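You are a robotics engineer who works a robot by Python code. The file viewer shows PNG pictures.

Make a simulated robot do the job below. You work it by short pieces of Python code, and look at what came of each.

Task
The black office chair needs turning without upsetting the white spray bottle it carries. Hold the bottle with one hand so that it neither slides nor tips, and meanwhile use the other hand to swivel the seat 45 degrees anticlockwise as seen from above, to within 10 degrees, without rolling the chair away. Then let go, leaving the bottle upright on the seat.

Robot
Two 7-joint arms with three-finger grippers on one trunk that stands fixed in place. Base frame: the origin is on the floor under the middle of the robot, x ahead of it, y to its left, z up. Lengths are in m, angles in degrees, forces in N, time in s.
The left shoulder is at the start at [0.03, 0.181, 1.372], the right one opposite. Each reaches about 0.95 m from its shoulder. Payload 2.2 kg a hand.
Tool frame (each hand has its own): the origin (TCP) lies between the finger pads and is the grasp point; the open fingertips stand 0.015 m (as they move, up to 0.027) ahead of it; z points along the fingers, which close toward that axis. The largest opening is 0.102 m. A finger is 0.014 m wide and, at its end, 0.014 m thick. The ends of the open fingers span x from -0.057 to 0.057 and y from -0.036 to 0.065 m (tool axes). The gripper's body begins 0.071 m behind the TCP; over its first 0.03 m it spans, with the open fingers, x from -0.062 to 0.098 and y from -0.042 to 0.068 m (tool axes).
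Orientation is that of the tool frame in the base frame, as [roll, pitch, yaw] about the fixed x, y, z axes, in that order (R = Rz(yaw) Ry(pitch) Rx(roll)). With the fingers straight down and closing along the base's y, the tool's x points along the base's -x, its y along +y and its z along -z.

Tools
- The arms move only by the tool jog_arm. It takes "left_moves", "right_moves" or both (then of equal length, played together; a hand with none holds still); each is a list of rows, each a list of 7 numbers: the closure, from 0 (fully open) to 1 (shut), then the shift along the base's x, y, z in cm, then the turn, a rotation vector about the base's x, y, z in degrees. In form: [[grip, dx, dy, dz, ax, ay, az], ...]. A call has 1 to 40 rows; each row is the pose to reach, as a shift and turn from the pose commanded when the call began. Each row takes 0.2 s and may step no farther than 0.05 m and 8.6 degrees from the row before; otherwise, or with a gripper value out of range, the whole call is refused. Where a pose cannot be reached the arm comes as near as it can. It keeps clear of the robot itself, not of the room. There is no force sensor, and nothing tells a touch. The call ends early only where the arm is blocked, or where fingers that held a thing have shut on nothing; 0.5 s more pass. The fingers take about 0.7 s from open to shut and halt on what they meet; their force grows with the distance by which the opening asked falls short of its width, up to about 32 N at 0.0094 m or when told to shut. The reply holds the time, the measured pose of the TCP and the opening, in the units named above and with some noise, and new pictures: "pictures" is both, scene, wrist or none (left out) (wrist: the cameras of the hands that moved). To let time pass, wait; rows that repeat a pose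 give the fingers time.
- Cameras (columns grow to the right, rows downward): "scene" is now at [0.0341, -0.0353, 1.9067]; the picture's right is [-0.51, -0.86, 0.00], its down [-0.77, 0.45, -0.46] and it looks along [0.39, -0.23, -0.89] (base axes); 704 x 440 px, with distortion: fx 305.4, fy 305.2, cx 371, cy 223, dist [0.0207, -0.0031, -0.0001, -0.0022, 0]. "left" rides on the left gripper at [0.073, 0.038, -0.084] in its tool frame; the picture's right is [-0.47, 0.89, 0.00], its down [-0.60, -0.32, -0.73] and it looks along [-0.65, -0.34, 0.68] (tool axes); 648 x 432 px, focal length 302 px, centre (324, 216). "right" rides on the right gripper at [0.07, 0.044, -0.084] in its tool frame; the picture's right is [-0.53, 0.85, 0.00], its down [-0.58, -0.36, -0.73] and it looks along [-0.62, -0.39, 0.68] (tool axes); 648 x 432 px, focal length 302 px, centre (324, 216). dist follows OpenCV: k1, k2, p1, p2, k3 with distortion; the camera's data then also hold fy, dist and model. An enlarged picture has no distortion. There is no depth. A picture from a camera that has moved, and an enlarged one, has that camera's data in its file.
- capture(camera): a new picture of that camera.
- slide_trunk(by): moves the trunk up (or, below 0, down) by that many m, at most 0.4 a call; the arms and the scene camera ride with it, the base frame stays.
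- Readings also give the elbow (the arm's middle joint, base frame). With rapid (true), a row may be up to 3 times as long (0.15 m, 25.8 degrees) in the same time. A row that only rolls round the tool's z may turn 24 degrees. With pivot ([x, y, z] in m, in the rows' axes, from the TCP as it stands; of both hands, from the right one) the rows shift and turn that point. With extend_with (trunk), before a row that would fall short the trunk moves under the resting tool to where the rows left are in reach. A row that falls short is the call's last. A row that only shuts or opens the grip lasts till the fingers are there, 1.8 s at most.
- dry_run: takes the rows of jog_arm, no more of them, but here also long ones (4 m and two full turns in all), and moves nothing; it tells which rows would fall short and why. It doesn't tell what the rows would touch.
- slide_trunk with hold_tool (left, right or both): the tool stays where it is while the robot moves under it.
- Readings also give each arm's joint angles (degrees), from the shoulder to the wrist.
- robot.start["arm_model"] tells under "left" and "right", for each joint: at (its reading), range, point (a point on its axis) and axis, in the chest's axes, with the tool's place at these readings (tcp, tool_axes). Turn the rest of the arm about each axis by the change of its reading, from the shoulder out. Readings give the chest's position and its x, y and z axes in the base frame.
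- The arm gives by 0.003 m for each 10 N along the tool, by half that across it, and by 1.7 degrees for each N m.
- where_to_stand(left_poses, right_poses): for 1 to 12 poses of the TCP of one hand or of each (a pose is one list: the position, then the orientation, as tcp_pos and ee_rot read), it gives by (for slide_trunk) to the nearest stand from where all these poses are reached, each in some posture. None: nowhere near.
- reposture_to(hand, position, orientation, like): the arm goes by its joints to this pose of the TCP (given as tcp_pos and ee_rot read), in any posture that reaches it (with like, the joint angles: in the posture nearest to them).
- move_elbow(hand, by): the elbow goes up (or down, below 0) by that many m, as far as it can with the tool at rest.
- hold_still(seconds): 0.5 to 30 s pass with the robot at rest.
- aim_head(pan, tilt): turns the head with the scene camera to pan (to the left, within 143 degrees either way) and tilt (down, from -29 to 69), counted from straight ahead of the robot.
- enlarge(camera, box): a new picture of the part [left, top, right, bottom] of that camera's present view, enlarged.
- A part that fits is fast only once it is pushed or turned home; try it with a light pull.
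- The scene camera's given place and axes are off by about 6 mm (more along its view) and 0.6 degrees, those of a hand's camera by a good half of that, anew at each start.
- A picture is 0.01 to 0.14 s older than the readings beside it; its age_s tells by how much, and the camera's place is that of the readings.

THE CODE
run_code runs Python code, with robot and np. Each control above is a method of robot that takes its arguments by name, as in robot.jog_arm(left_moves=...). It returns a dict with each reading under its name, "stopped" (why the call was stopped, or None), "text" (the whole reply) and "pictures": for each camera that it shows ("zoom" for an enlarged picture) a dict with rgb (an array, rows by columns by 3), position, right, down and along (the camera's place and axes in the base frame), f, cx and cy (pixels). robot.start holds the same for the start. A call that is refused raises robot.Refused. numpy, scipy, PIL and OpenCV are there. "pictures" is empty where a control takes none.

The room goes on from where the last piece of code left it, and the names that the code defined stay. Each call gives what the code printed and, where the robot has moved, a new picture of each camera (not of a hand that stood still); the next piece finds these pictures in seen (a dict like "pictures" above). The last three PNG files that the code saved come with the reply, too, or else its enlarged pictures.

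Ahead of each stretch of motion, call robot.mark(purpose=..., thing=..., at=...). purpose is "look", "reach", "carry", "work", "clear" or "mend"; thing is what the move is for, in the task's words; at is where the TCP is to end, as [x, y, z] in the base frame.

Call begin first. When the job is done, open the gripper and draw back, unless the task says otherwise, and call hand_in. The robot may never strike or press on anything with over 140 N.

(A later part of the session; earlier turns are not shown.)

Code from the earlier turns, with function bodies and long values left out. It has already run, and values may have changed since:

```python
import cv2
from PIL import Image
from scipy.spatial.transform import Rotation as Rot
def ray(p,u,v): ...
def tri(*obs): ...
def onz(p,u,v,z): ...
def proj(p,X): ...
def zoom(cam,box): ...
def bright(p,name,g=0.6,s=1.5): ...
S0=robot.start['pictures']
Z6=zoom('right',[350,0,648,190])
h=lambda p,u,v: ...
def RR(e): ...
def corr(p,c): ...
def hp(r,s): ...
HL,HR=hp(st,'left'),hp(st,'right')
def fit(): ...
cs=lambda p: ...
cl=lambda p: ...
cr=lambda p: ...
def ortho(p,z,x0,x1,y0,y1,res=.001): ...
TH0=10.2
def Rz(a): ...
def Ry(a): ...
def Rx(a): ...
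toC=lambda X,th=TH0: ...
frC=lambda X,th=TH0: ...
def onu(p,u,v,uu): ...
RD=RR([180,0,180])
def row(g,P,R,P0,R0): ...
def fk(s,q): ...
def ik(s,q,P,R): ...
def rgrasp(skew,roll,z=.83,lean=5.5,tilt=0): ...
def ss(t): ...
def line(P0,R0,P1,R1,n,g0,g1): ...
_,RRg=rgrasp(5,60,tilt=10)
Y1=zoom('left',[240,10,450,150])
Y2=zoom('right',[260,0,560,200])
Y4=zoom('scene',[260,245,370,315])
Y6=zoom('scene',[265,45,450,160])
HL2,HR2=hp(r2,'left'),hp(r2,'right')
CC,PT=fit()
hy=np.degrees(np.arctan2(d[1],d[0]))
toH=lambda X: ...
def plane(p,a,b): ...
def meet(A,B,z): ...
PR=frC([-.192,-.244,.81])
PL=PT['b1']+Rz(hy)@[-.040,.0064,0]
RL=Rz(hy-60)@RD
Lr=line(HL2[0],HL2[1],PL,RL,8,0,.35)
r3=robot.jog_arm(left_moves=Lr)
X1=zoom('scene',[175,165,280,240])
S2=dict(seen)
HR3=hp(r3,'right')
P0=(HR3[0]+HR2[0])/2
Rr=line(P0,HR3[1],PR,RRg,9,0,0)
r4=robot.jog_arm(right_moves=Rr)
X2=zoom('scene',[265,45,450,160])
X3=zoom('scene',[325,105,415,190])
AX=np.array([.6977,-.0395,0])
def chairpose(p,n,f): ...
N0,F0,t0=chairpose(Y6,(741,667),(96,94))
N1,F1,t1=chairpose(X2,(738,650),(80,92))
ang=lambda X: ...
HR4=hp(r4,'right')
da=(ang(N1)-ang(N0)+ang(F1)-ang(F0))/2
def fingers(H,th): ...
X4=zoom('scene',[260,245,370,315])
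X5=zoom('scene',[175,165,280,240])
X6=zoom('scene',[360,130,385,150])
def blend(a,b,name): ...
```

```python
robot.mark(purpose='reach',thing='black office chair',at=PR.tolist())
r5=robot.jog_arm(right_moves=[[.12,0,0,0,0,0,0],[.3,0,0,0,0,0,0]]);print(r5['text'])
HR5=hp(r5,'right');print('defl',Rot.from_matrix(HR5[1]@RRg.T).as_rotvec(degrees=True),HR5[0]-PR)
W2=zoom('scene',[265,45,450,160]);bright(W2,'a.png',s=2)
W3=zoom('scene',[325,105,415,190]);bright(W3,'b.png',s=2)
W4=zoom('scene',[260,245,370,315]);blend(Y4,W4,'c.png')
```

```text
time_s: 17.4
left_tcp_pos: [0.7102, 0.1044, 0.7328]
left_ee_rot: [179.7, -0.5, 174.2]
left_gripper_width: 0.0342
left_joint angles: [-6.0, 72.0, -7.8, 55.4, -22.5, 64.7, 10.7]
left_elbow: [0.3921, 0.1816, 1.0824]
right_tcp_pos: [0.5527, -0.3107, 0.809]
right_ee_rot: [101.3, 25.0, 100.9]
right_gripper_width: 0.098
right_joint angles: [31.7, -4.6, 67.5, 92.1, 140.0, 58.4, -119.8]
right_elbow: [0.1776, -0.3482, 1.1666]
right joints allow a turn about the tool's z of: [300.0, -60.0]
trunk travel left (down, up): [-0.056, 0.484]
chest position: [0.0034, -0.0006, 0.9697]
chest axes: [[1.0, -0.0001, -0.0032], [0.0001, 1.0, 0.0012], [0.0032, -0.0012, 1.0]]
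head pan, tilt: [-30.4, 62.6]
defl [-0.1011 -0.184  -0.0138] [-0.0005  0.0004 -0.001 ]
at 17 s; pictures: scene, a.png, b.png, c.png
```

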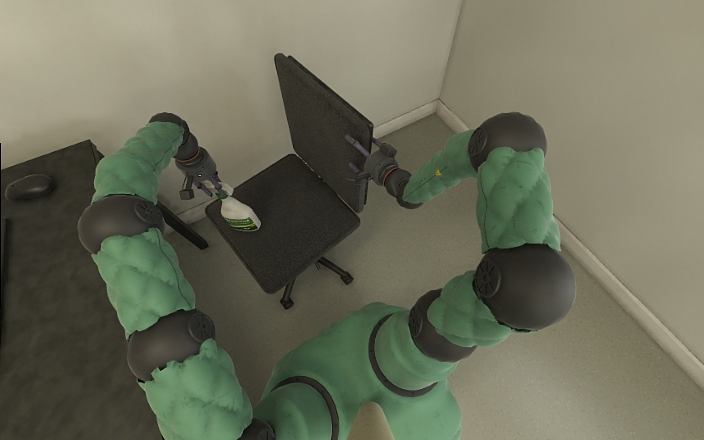

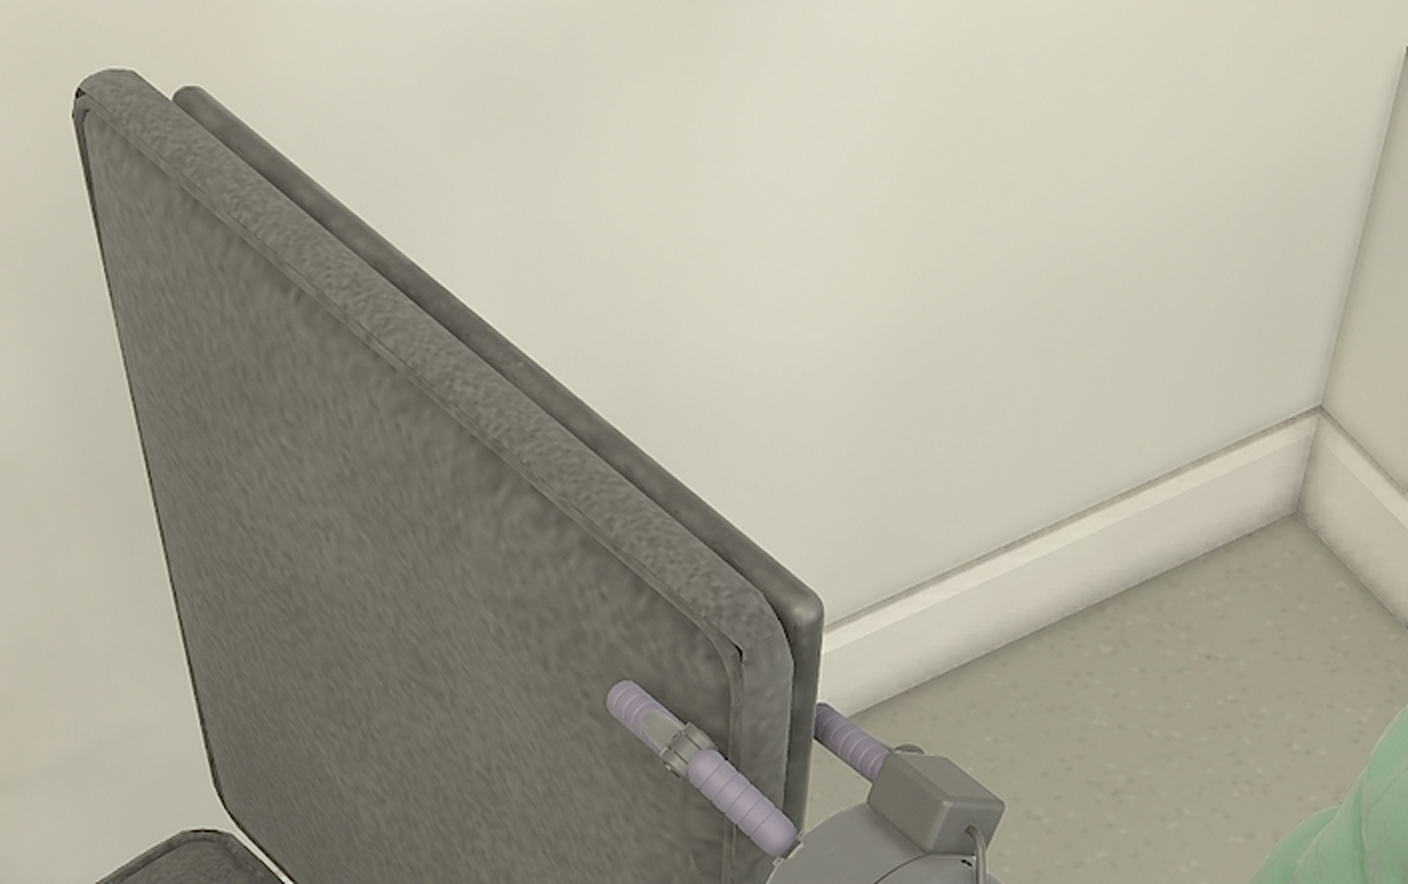

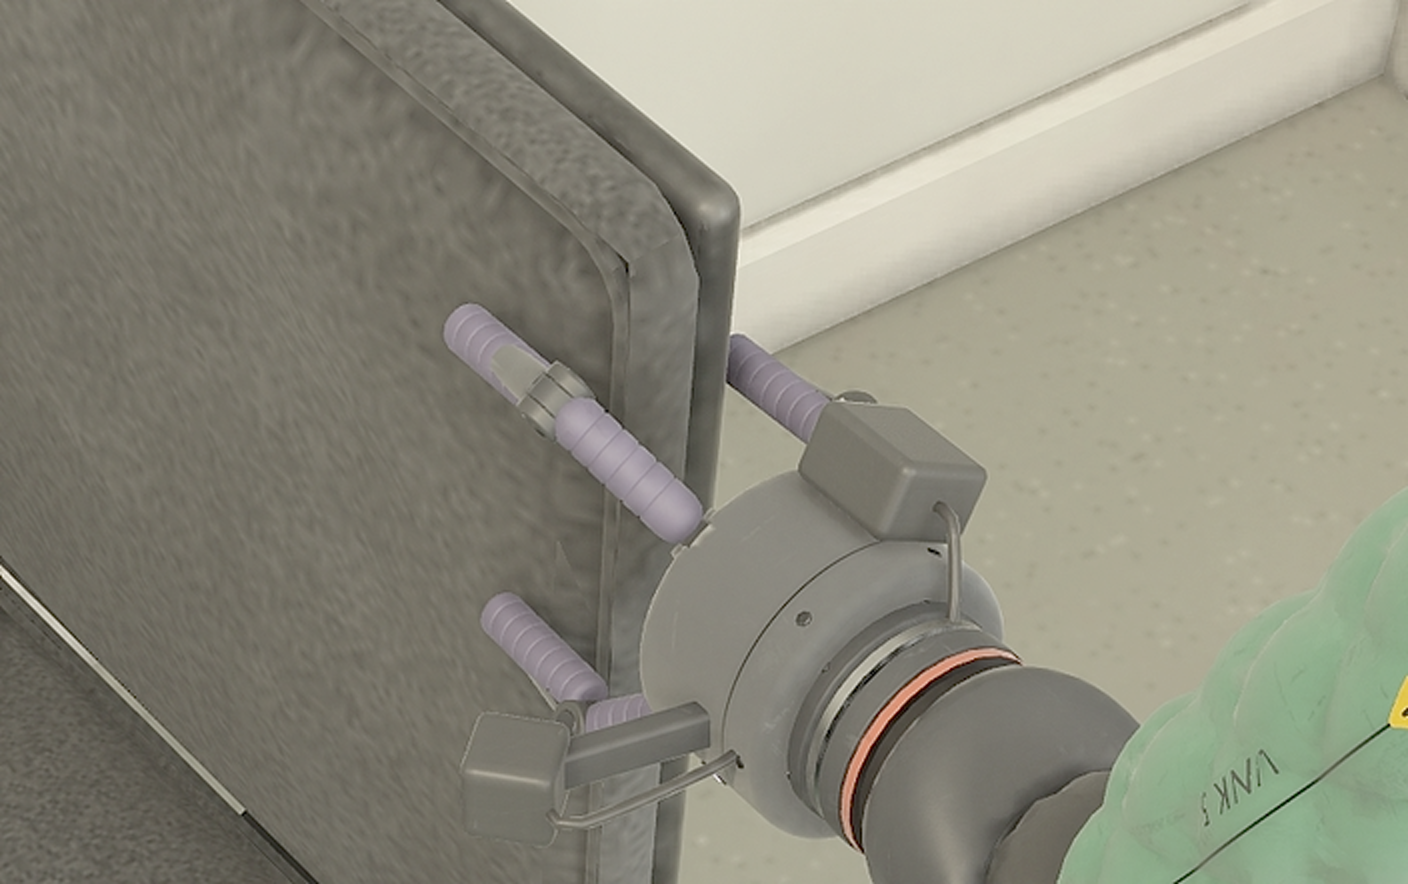

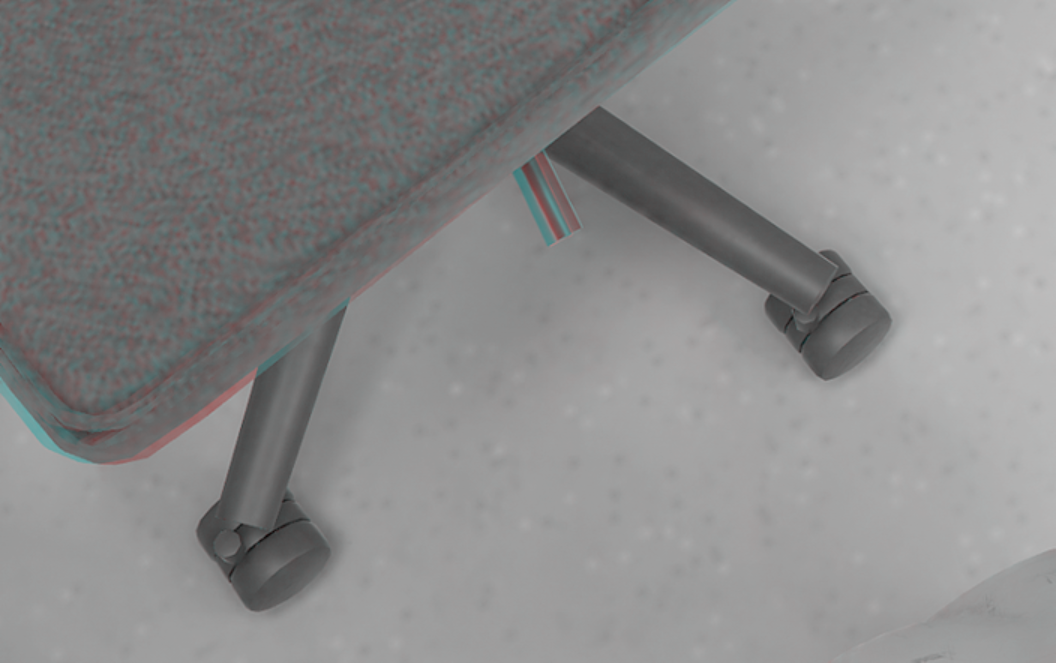

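```python
def arc(P,g,a,n,ax,extra=np.zeros(3)):
    return [[g,*map(float,(ax+Rz(a*ss(i/n))@(P-ax)-P+extra*ss(i/n))*100),0,0,float(a*ss(i/n))] for i in range(1,n+1)]
print(robot.dry_run(left_moves=arc(PL,.7,45,30,AX),right_moves=arc(PR,.3,44.5,30,AX))['text'])
robot.mark(purpose='work',thing='black office chair',at=(AX+Rz(43.7)@(PR-AX)).tolist())
r6=robot.jog_arm(left_moves=arc(PL,.7,16,12,AX),right_moves=arc(PR,.3,15,12,AX));print(r6['text'])
PL2=AX+Rz(16)@(PL-AX);PR2=AX+Rz(15)@(PR-AX)
for s,P,R in (('left',PL2,Rz(16)@RL),('right',PR2,Rz(15)@RRg)):
    H=hp(r6,s);print(s,H[0]-P,Rot.from_matrix(H[1]@R.T).as_rotvec(degrees=True))
V2=zoom('scene',[225,35,410,150]);bright(V2,'a.png',s=2)
V3=zoom('scene',[170,140,400,315]);bright(V3,'b.png',s=2)
V4=zoom('scene',[260,245,370,315]);blend(Y4,V4,'c.png')
print(proj(cs(V2),[AX+Rz(16)@(N0-AX),AX+Rz(16)@(F0-AX)])*2+.5)
```

```text
every row is in reach
time_s: 20.6
left_tcp_pos: [0.672, 0.1012, 0.7326]
left_ee_rot: [179.7, 0.2, -169.7]
left_gripper_width: 0.0342
left_joint angles: [-6.5, 62.3, -3.4, 69.2, -24.3, 56.3, 31.1]
left_elbow: [0.374, 0.1946, 1.1251]
right_tcp_pos: [0.6289, -0.3399, 0.8083]
right_ee_rot: [101.3, 25.0, 116.0]
right_gripper_width: 0.0976
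right_joint angles: [34.5, 12.7, 53.7, 76.2, 112.1, 53.6, -99.2]
right_elbow: [0.2161, -0.3774, 1.1338]
left joints allow a turn about the tool's z of: [200.0, -140.0]
right joints allow a turn about the tool's z of: [280.0, -90.0]
trunk travel left (down, up): [-0.056, 0.484]
chest position: [0.0045, -0.0014, 0.9695]
chest axes: [[1.0, 0.0, -0.004], [0.0, 1.0, 0.0016], [0.004, -0.0016, 1.0]]
head pan, tilt: [-30.4, 62.6]
left [ 0.0007 -0.0003 -0.0004] [ 0.3311 -0.1428 -0.122 ]
right [ 0.0004 -0.0006 -0.0017] [-0.0499 -0.2039  0.0862]
[[1010.4119  562.4242]
 [ 179.7897  164.3281]]
at 21 s; pictures: scene, right, left, a.png, b.png, c.png
```

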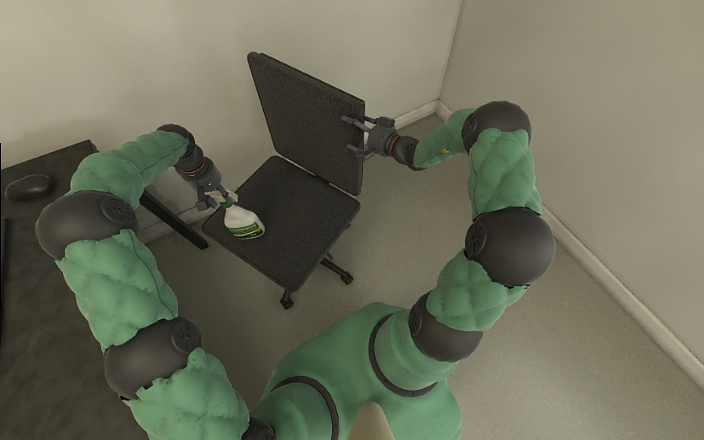

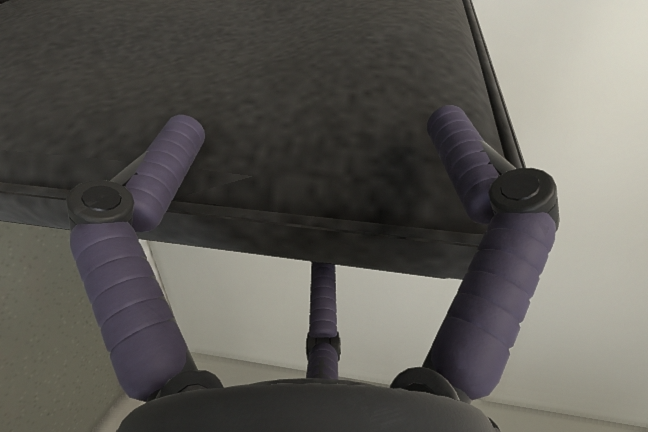

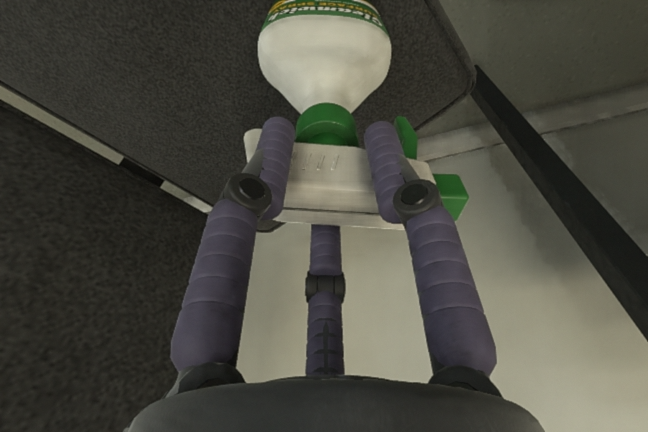

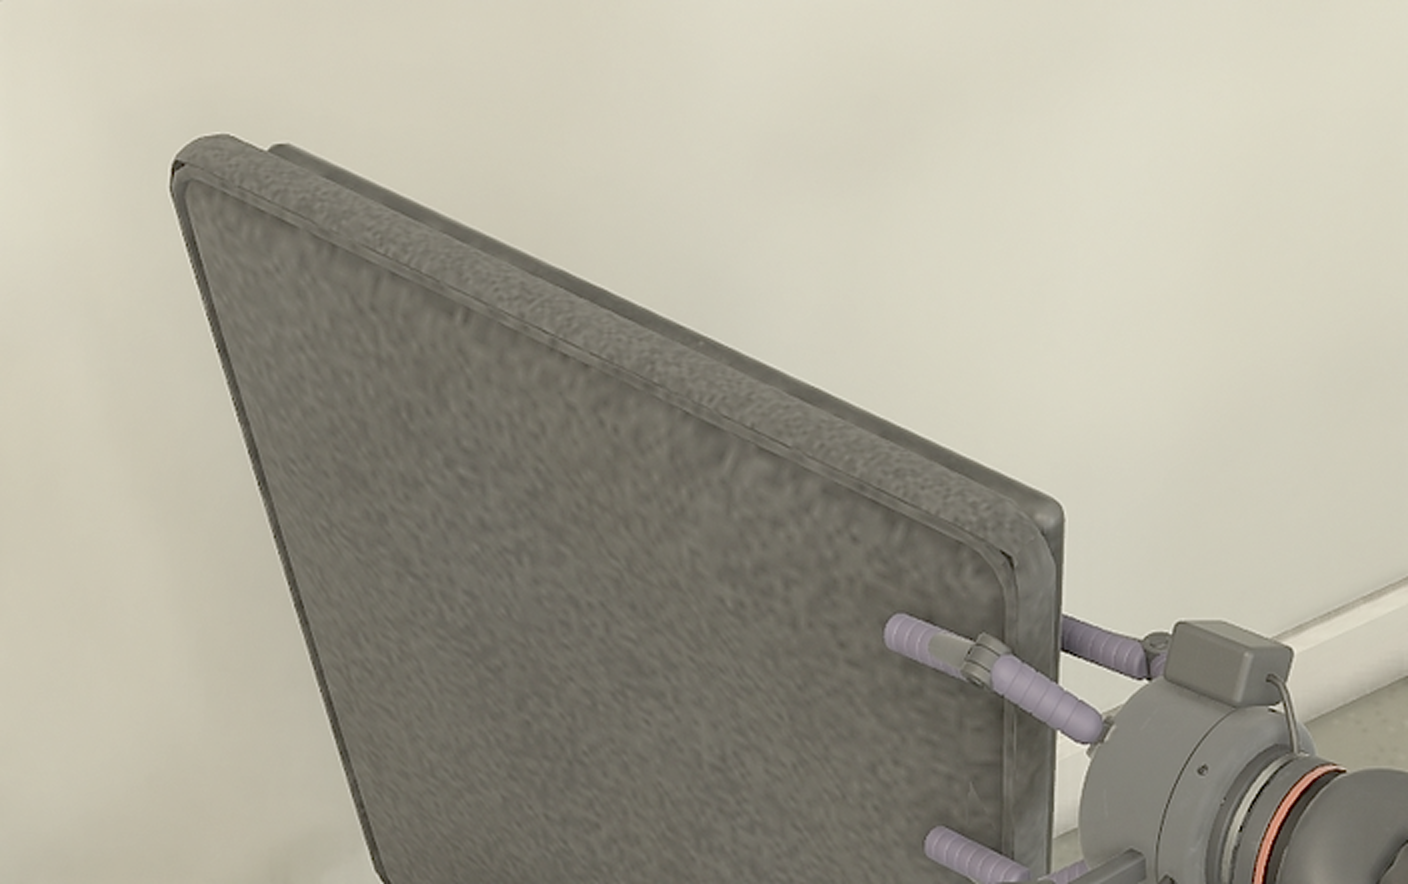

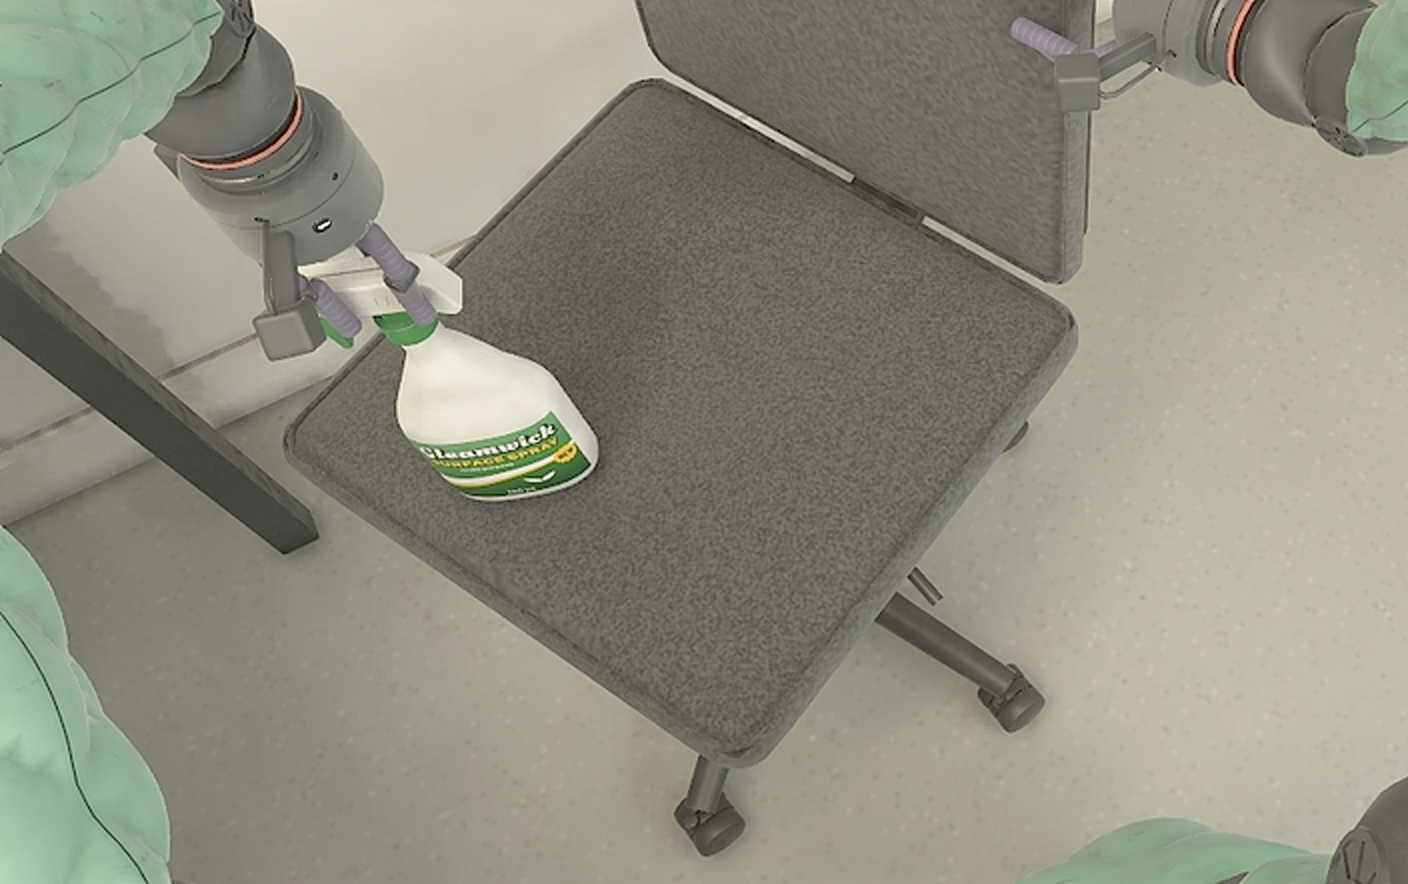

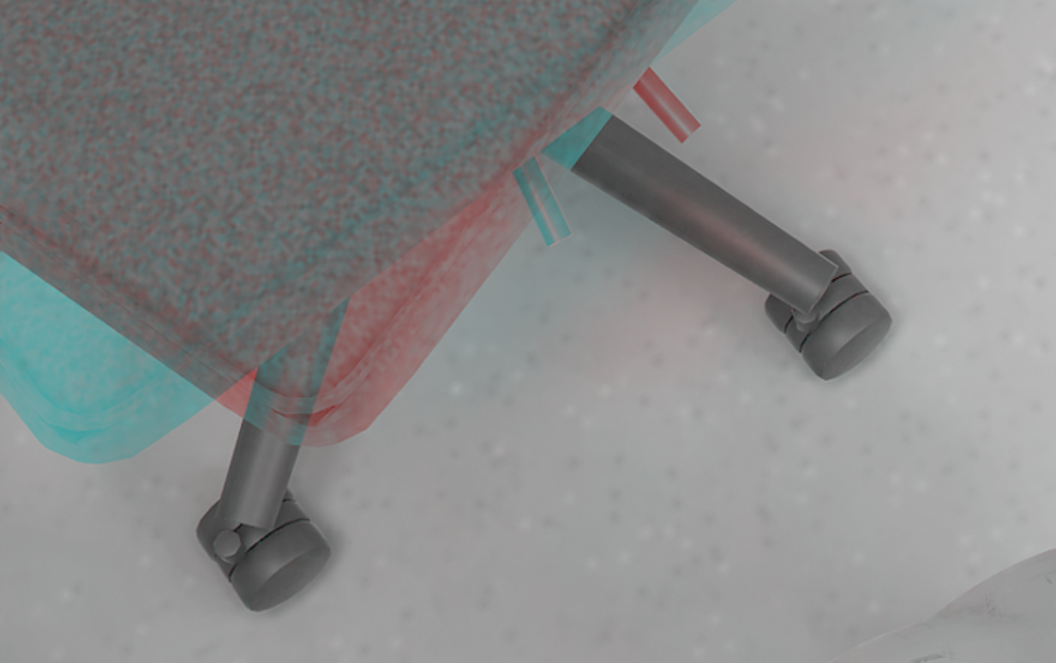

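```python
PL3=AX+Rz(29)@(PL2-AX);PR3=AX+Rz(28.9)@(PR2-AX)
robot.mark(purpose='work',thing='black office chair',at=PR3.tolist())
r7=robot.jog_arm(left_moves=arc(PL2,.7,29,20,AX),right_moves=arc(PR2,.3,28.9,20,AX));print(r7['text'])
for s,P,R in (('left',PL3,Rz(45)@RL),('right',PR3,Rz(43.9)@RRg)):
    H=hp(r7,s);print(s,H[0]-P,Rot.from_matrix(H[1]@R.T).as_rotvec(degrees=True))
U2=zoom('scene',[175,40,385,170]);bright(U2,'a.png',s=2)
U3=zoom('scene',[170,140,400,315]);bright(U3,'b.png',s=2)
U4=zoom('scene',[260,245,370,315]);blend(Y4,U4,'c.png')
print(proj(cs(U2),[AX+Rz(45)@(N0-AX),AX+Rz(45)@(F0-AX)])*2+.5)
```

```text
time_s: 25.0
left_tcp_pos: [0.6061, 0.0698, 0.7326]
left_ee_rot: [179.8, 0.0, -141.0]
left_gripper_width: 0.0342
left_joint angles: [-9.9, 52.4, 2.7, 83.3, -26.9, 48.3, 68.1]
left_elbow: [0.3489, 0.1936, 1.1674]
right_tcp_pos: [0.783, -0.3363, 0.8096]
right_ee_rot: [101.3, 25.1, 145.1]
right_gripper_width: 0.0976
right_joint angles: [29.8, 63.9, 14.2, 31.7, 69.8, 69.3, -52.7]
right_elbow: [0.3421, -0.3767, 0.989]
left joints allow a turn about the tool's z of: [240.0, -100.0]
right joints allow a turn about the tool's z of: [220.0, -130.0]
trunk travel left (down, up): [-0.056, 0.484]
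chest position: [0.0041, -0.0013, 0.9694]
chest axes: [[1.0, -0.0001, -0.0047], [0.0001, 1.0, 0.0022], [0.0047, -0.0022, 1.0]]
head pan, tilt: [-30.4, 62.6]
left [-0.0001 -0.0012 -0.0004] [ 0.155   0.1264 -0.4225]
right [ 0.001  -0.0009 -0.0004] [-0.0022 -0.2844  0.2863]
[[1042.8369  241.4552]
 [ 134.1646  194.9917]]
at 25 s; pictures: scene, right, left, a.png, b.png, c.png
```

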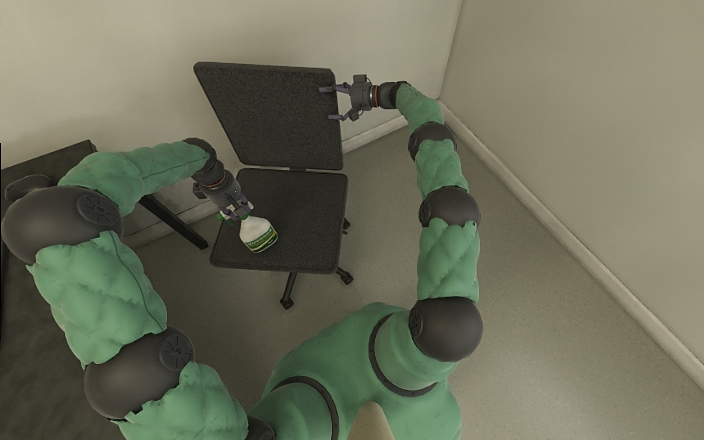

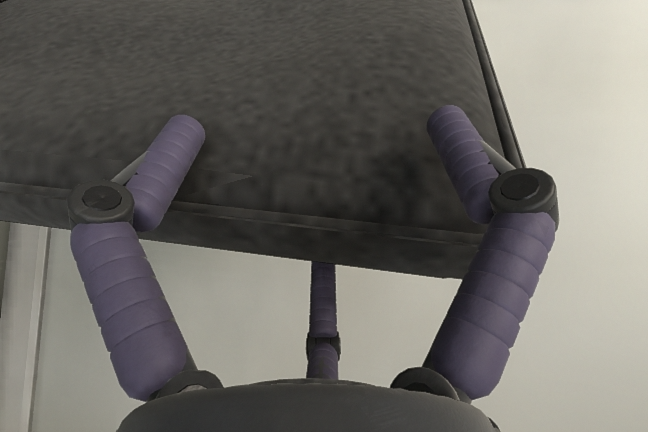

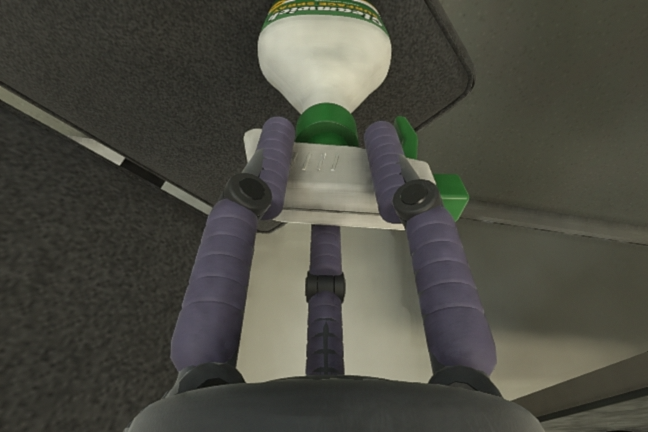

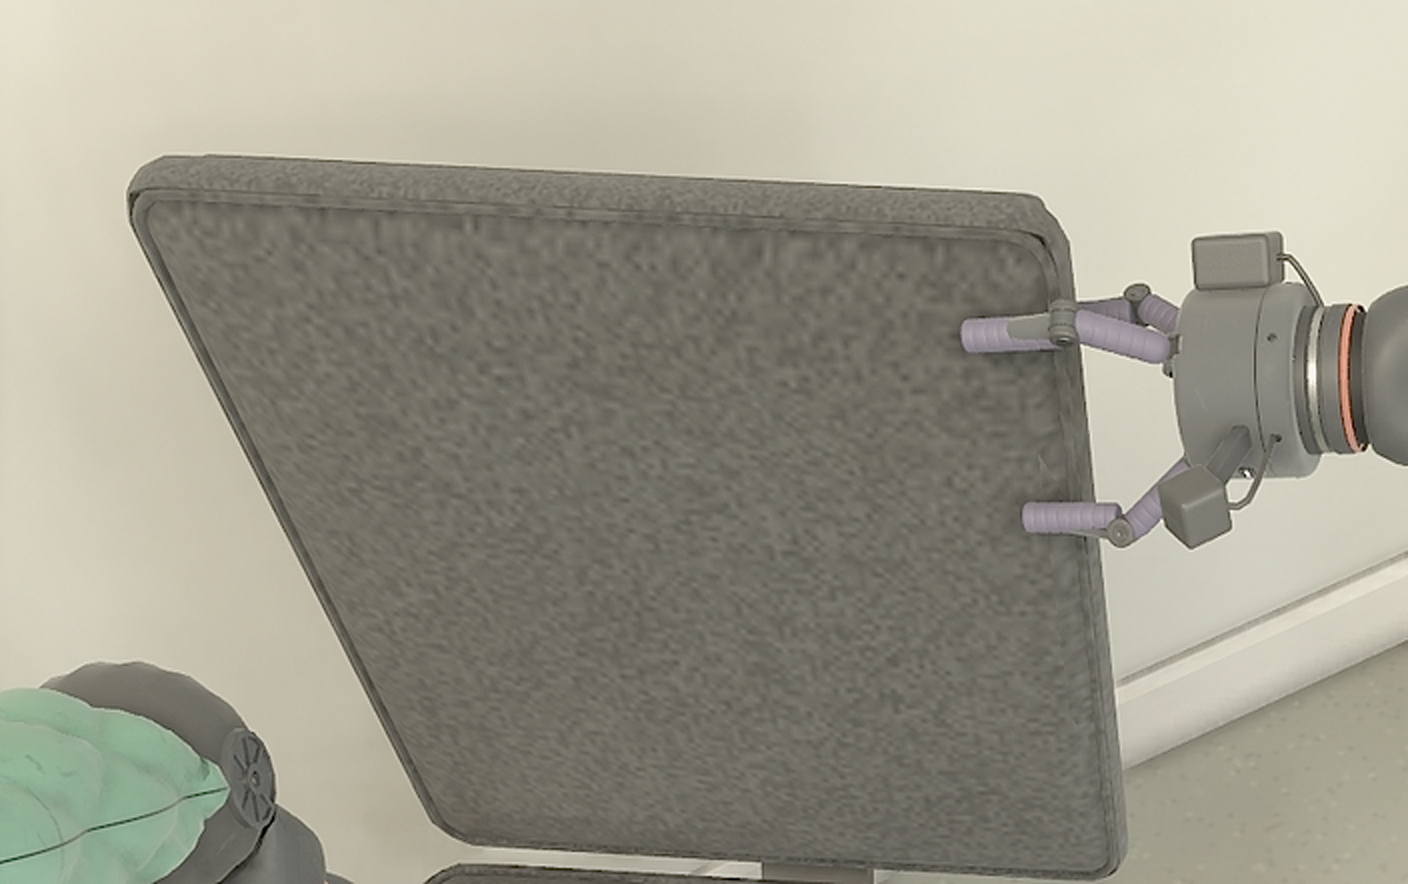

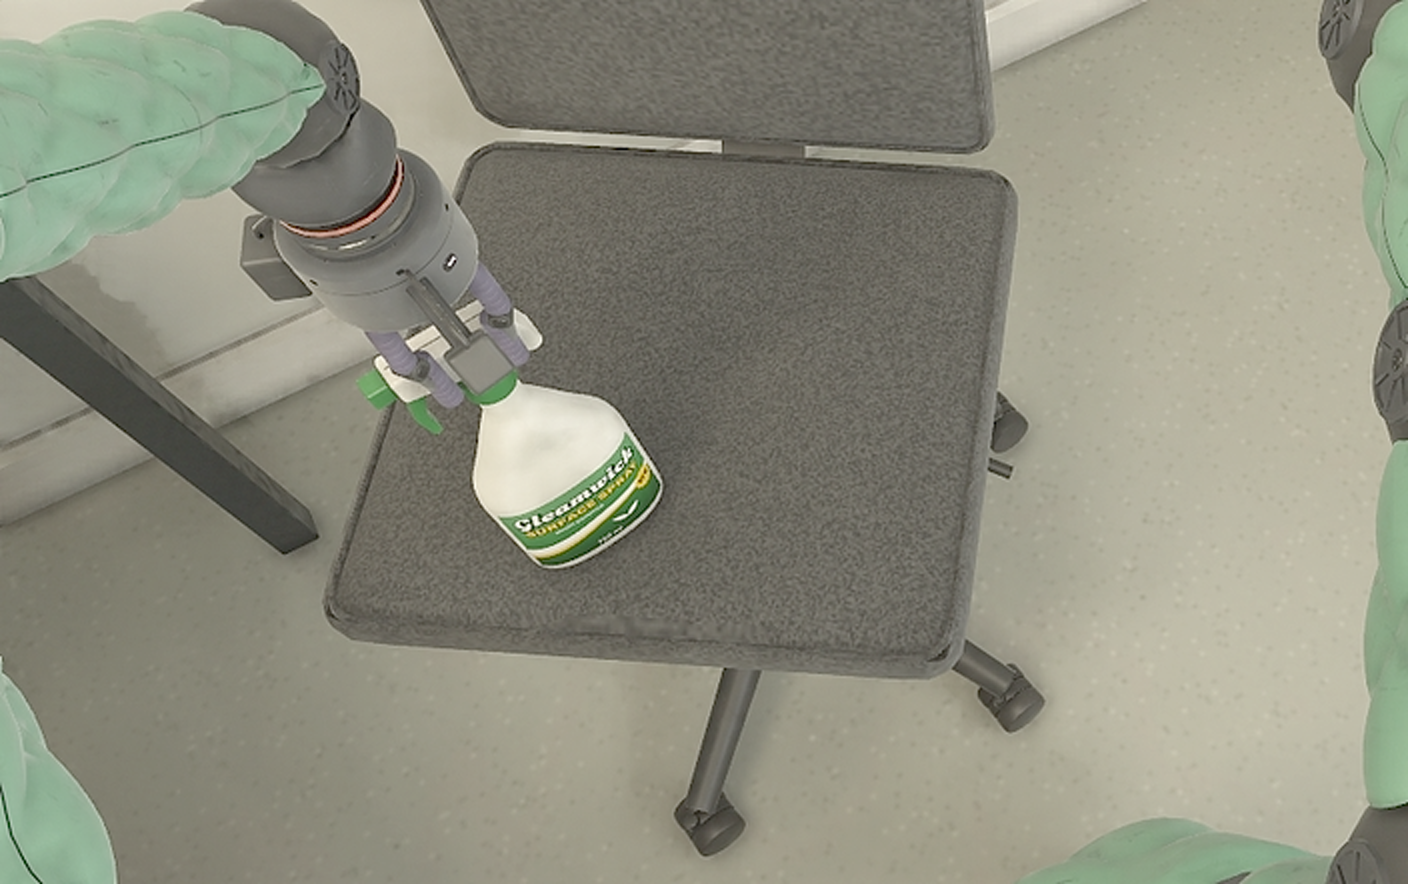

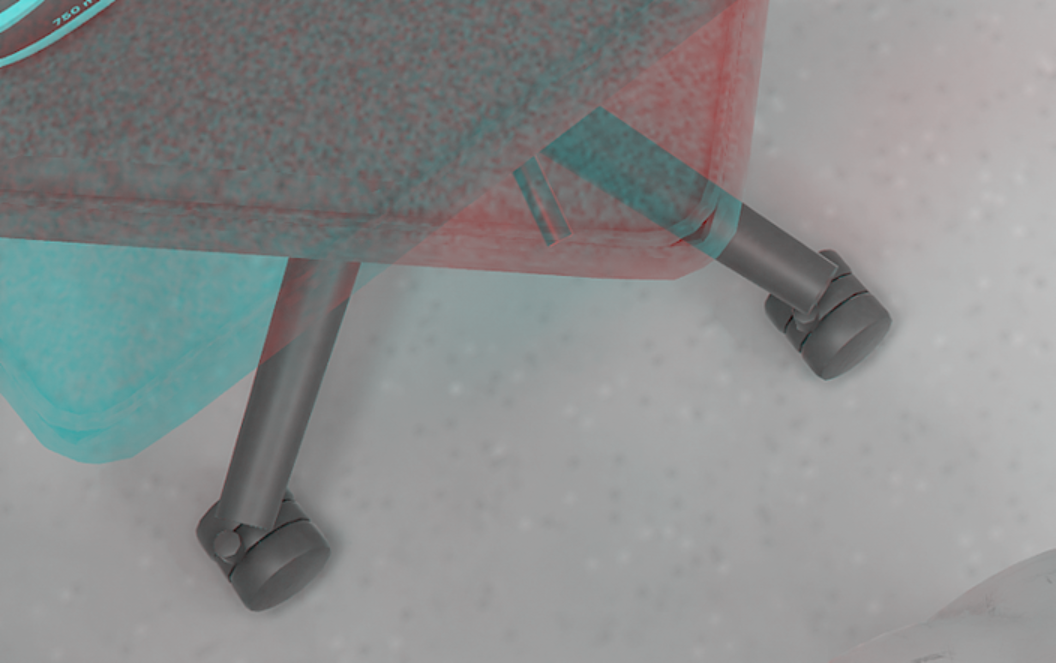

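```python
print('turn',chairpose(U2,(1042,238),(133,198))[2]-t0)
Rr=[[0,0,0,0,0,0,0]]
n=12
for i in range(1,n+1):
    s=.12*ss(i/n);v=.45*max(0,s-.014)
    Rr.append([0,*map(float,Rz(TH0+45)@[-s,v,0]*100),0,0,0])
t=robot.dry_run(right_moves=Rr)['text'];print(t)
if t.startswith('every'):
    robot.mark(purpose='clear',thing='black office chair',at=(PR3+np.array(Rr[-1][1:4])/100).tolist())
    r8=robot.jog_arm(right_moves=Rr);print(r8['text'])
    T2=zoom('scene',[175,40,385,170]);blend(U2,T2,'a.png')
    blend(S2['left'],robot.capture(camera='left')['pictures']['left'],'b.png')
```

```text
turn 45.5949986853228
every row is in reach
time_s: 28.0
left_tcp_pos: [0.6061, 0.0702, 0.7326]
left_ee_rot: [179.9, 0.1, -141.0]
left_gripper_width: 0.0342
left_joint angles: [-9.9, 52.5, 2.7, 83.2, -27.0, 48.3, 68.2]
left_elbow: [0.3489, 0.1936, 1.1674]
right_tcp_pos: [0.6749, -0.4064, 0.8083]
right_ee_rot: [101.1, 25.2, 145.1]
right_gripper_width: 0.1
right_joint angles: [39.7, 45.9, 25.2, 47.1, 69.4, 74.8, -64.2]
right_elbow: [0.2779, -0.4271, 1.0478]
right joints allow a turn about the tool's z of: [240.0, -110.0]
trunk travel left (down, up): [-0.056, 0.484]
chest position: [0.0043, -0.0015, 0.9704]
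chest axes: [[1.0, 0.0, -0.0039], [0.0, 1.0, 0.0017], [0.0039, -0.0017, 1.0]]
head pan, tilt: [-30.4, 62.6]
at 28 s; pictures: scene, right, a.png, b.png
```

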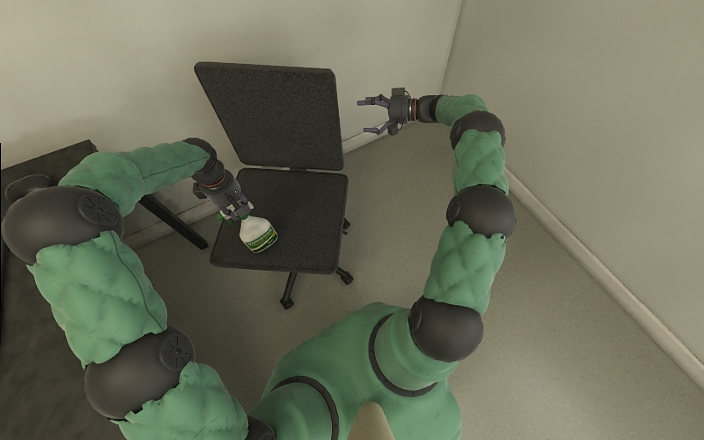

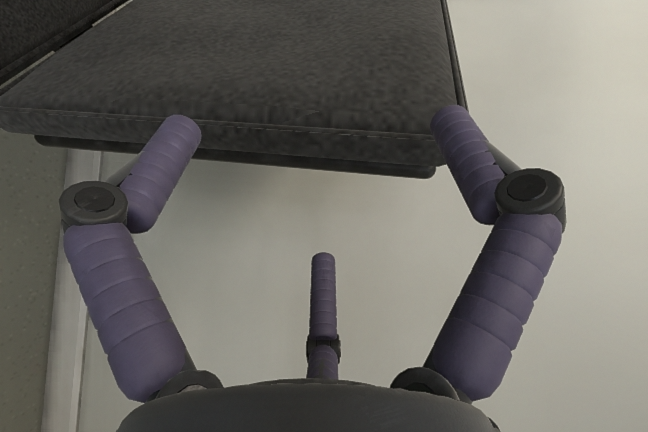

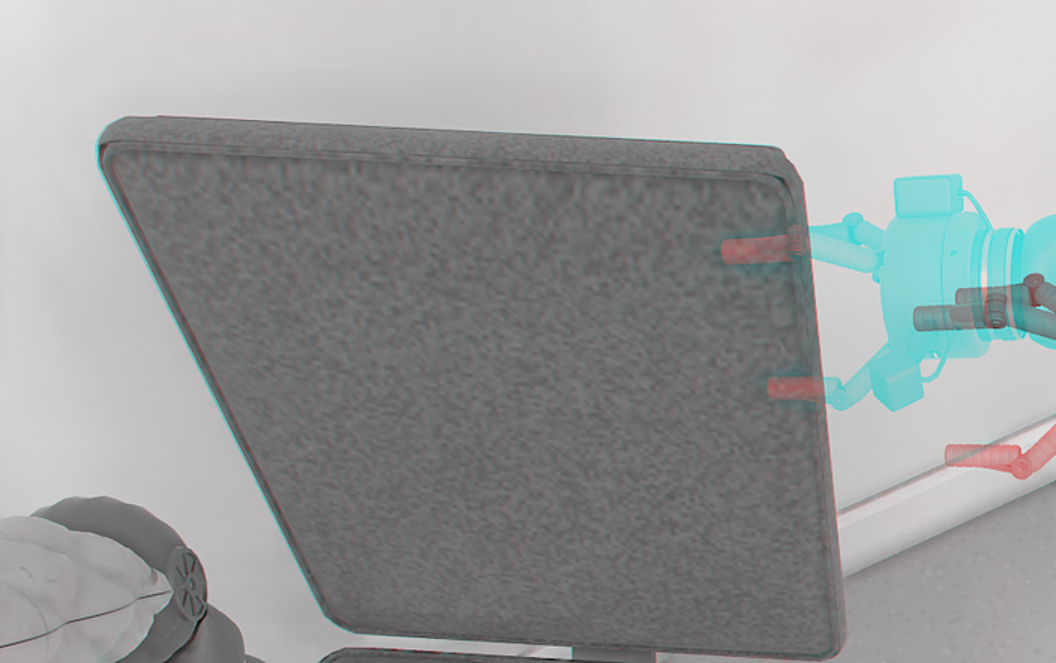

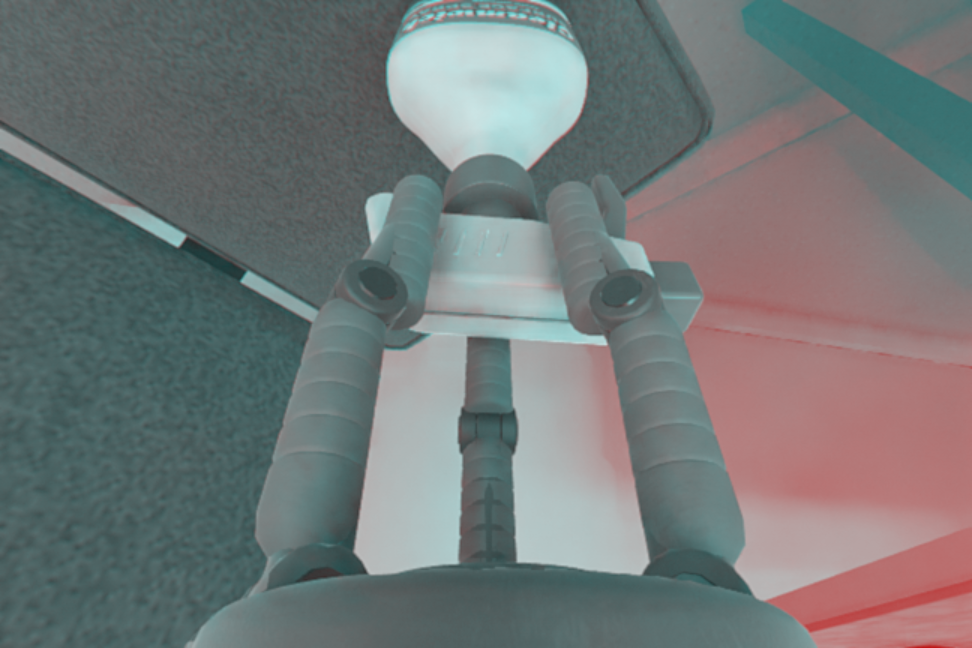

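```python
Lr=[[.55,0,0,0,0,0,0],[.25,0,0,0,0,0,0]]+line(PL3,RL,PL3+[0,0,.15],RL,9,.25,0)
robot.mark(purpose='clear',thing='white spray bottle',at=(PL3+[0,0,.15]).tolist())
r9=robot.jog_arm(left_moves=Lr);print(r9['text'])
E2=zoom('scene',[175,40,385,170]);blend(T2,E2,'a.png')
E3=zoom('scene',[195,175,365,315]);bright(E3,'b.png',s=2)
E4=zoom('scene',[260,245,370,315]);blend(Y4,E4,'c.png')
print('expected head line',proj(cs(E3),[AX+Rz(45.5)@(PT[k]-AX) for k in ('b1','b2')])*2+.5)
```

```text
time_s: 31.8
left_tcp_pos: [0.6061, 0.0712, 0.8839]
left_ee_rot: [179.6, 0.3, -140.5]
left_gripper_width: 0.0992
left_joint angles: [-15.0, 43.1, -1.8, 81.4, -22.0, 64.3, 65.3]
left_elbow: [0.3031, 0.1976, 1.2322]
right_tcp_pos: [0.6749, -0.4061, 0.8082]
right_ee_rot: [101.3, 25.2, 145.2]
right_gripper_width: 0.1
right_joint angles: [39.7, 46.0, 25.1, 47.0, 69.3, 74.8, -64.1]
right_elbow: [0.2779, -0.4271, 1.0478]
left joints allow a turn about the tool's z of: [230.0, -100.0]
trunk travel left (down, up): [-0.056, 0.484]
chest position: [0.0041, -0.0013, 0.9704]
chest axes: [[1.0, 0.0, -0.0037], [0.0, 1.0, 0.0016], [0.0037, -0.0016, 1.0]]
head pan, tilt: [-30.4, 62.6]
expected head line [[343.2243 241.1827]
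 [473.9003 162.5914]]
at 32 s; pictures: scene, left, a.png, b.png, c.png
```

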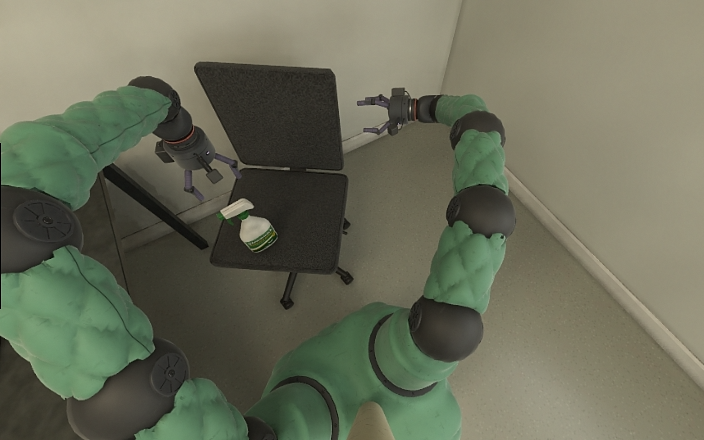

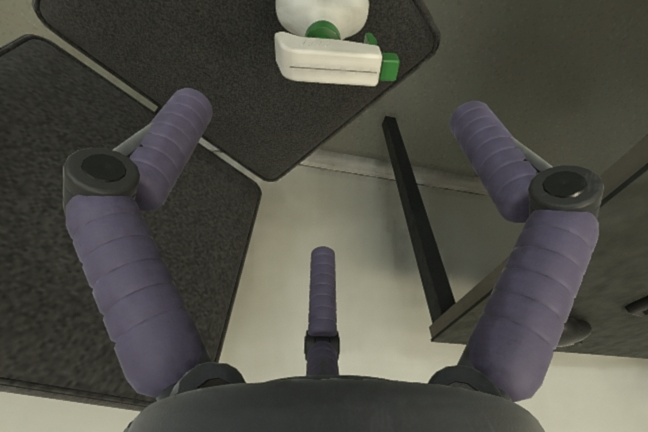

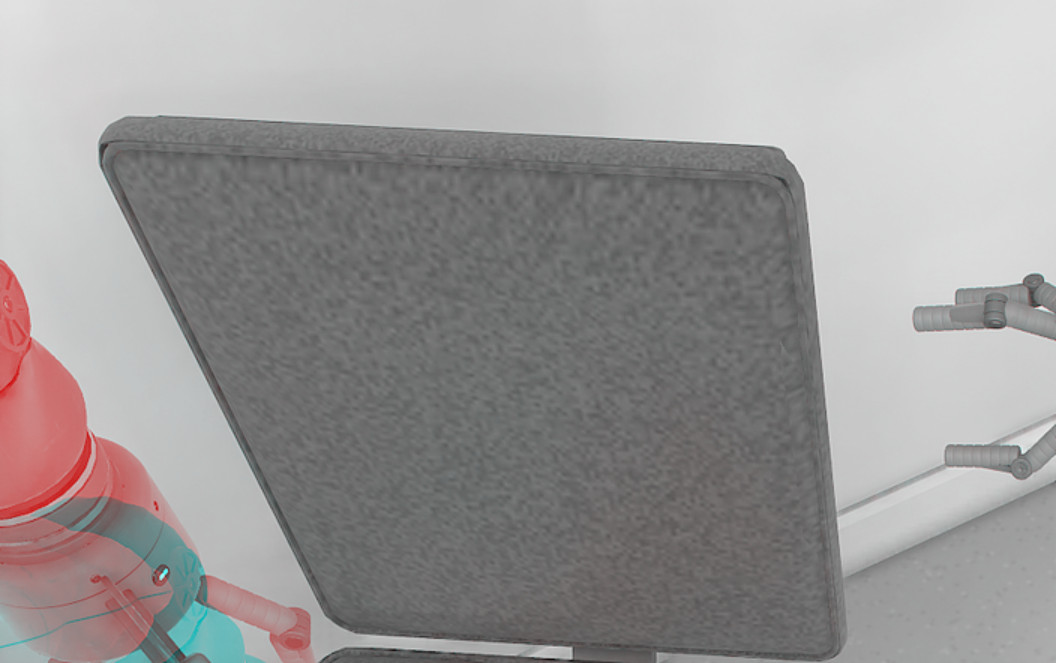

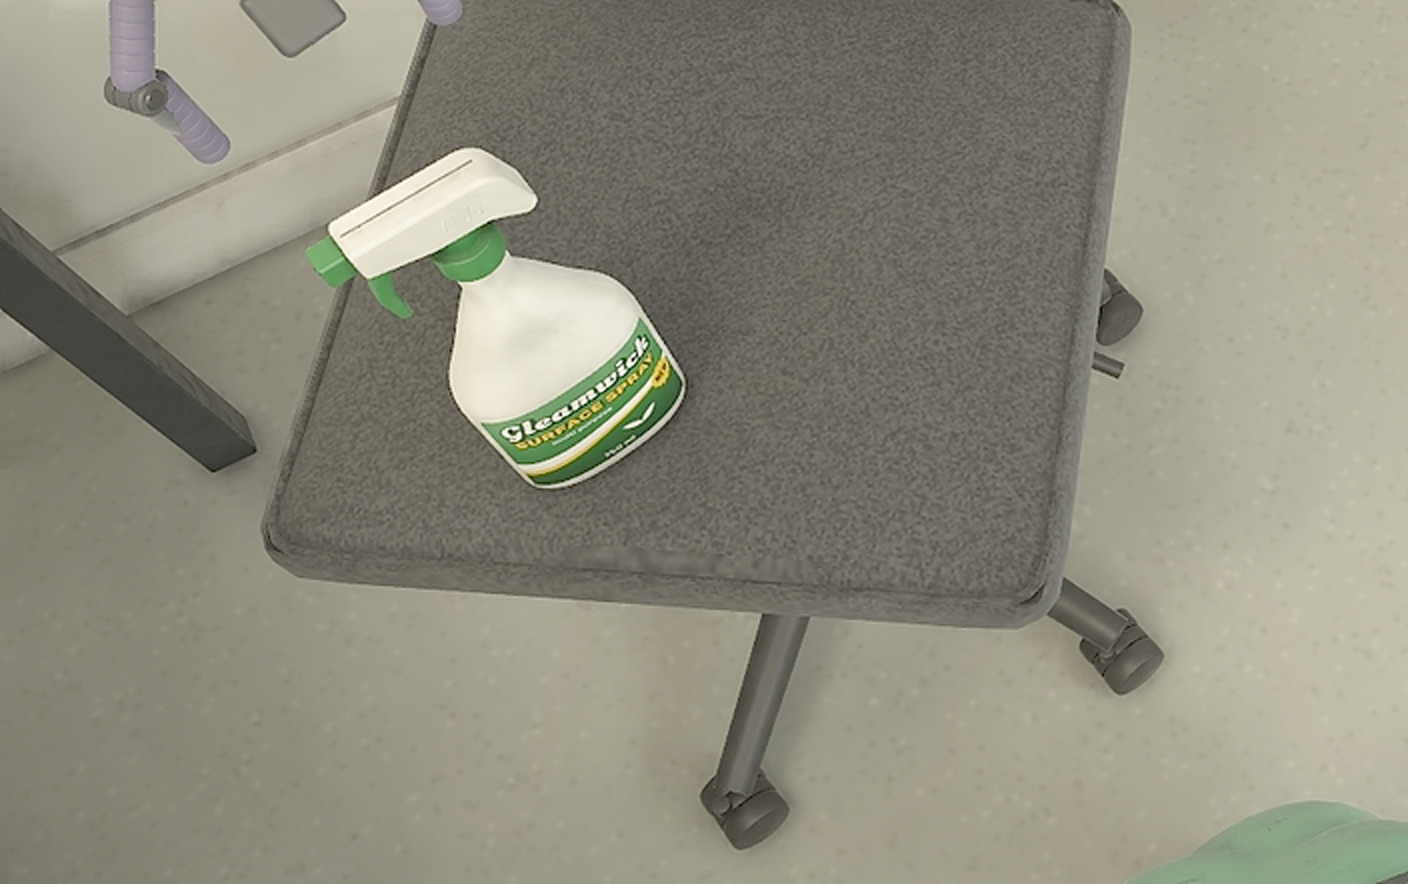

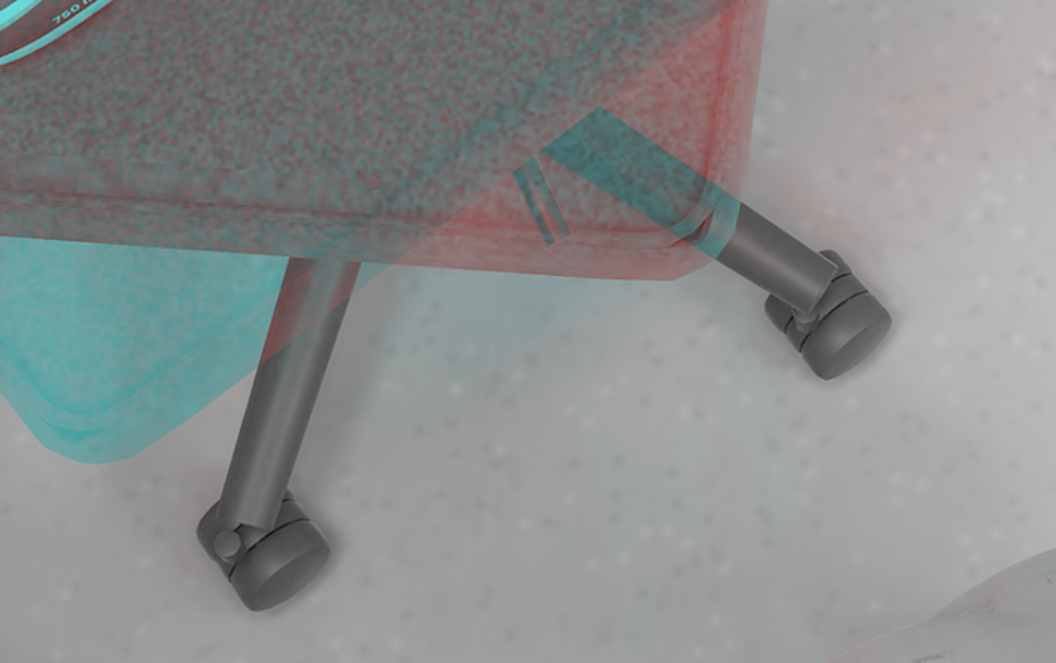

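Request:
hand_in()

```text
Handed in.
```

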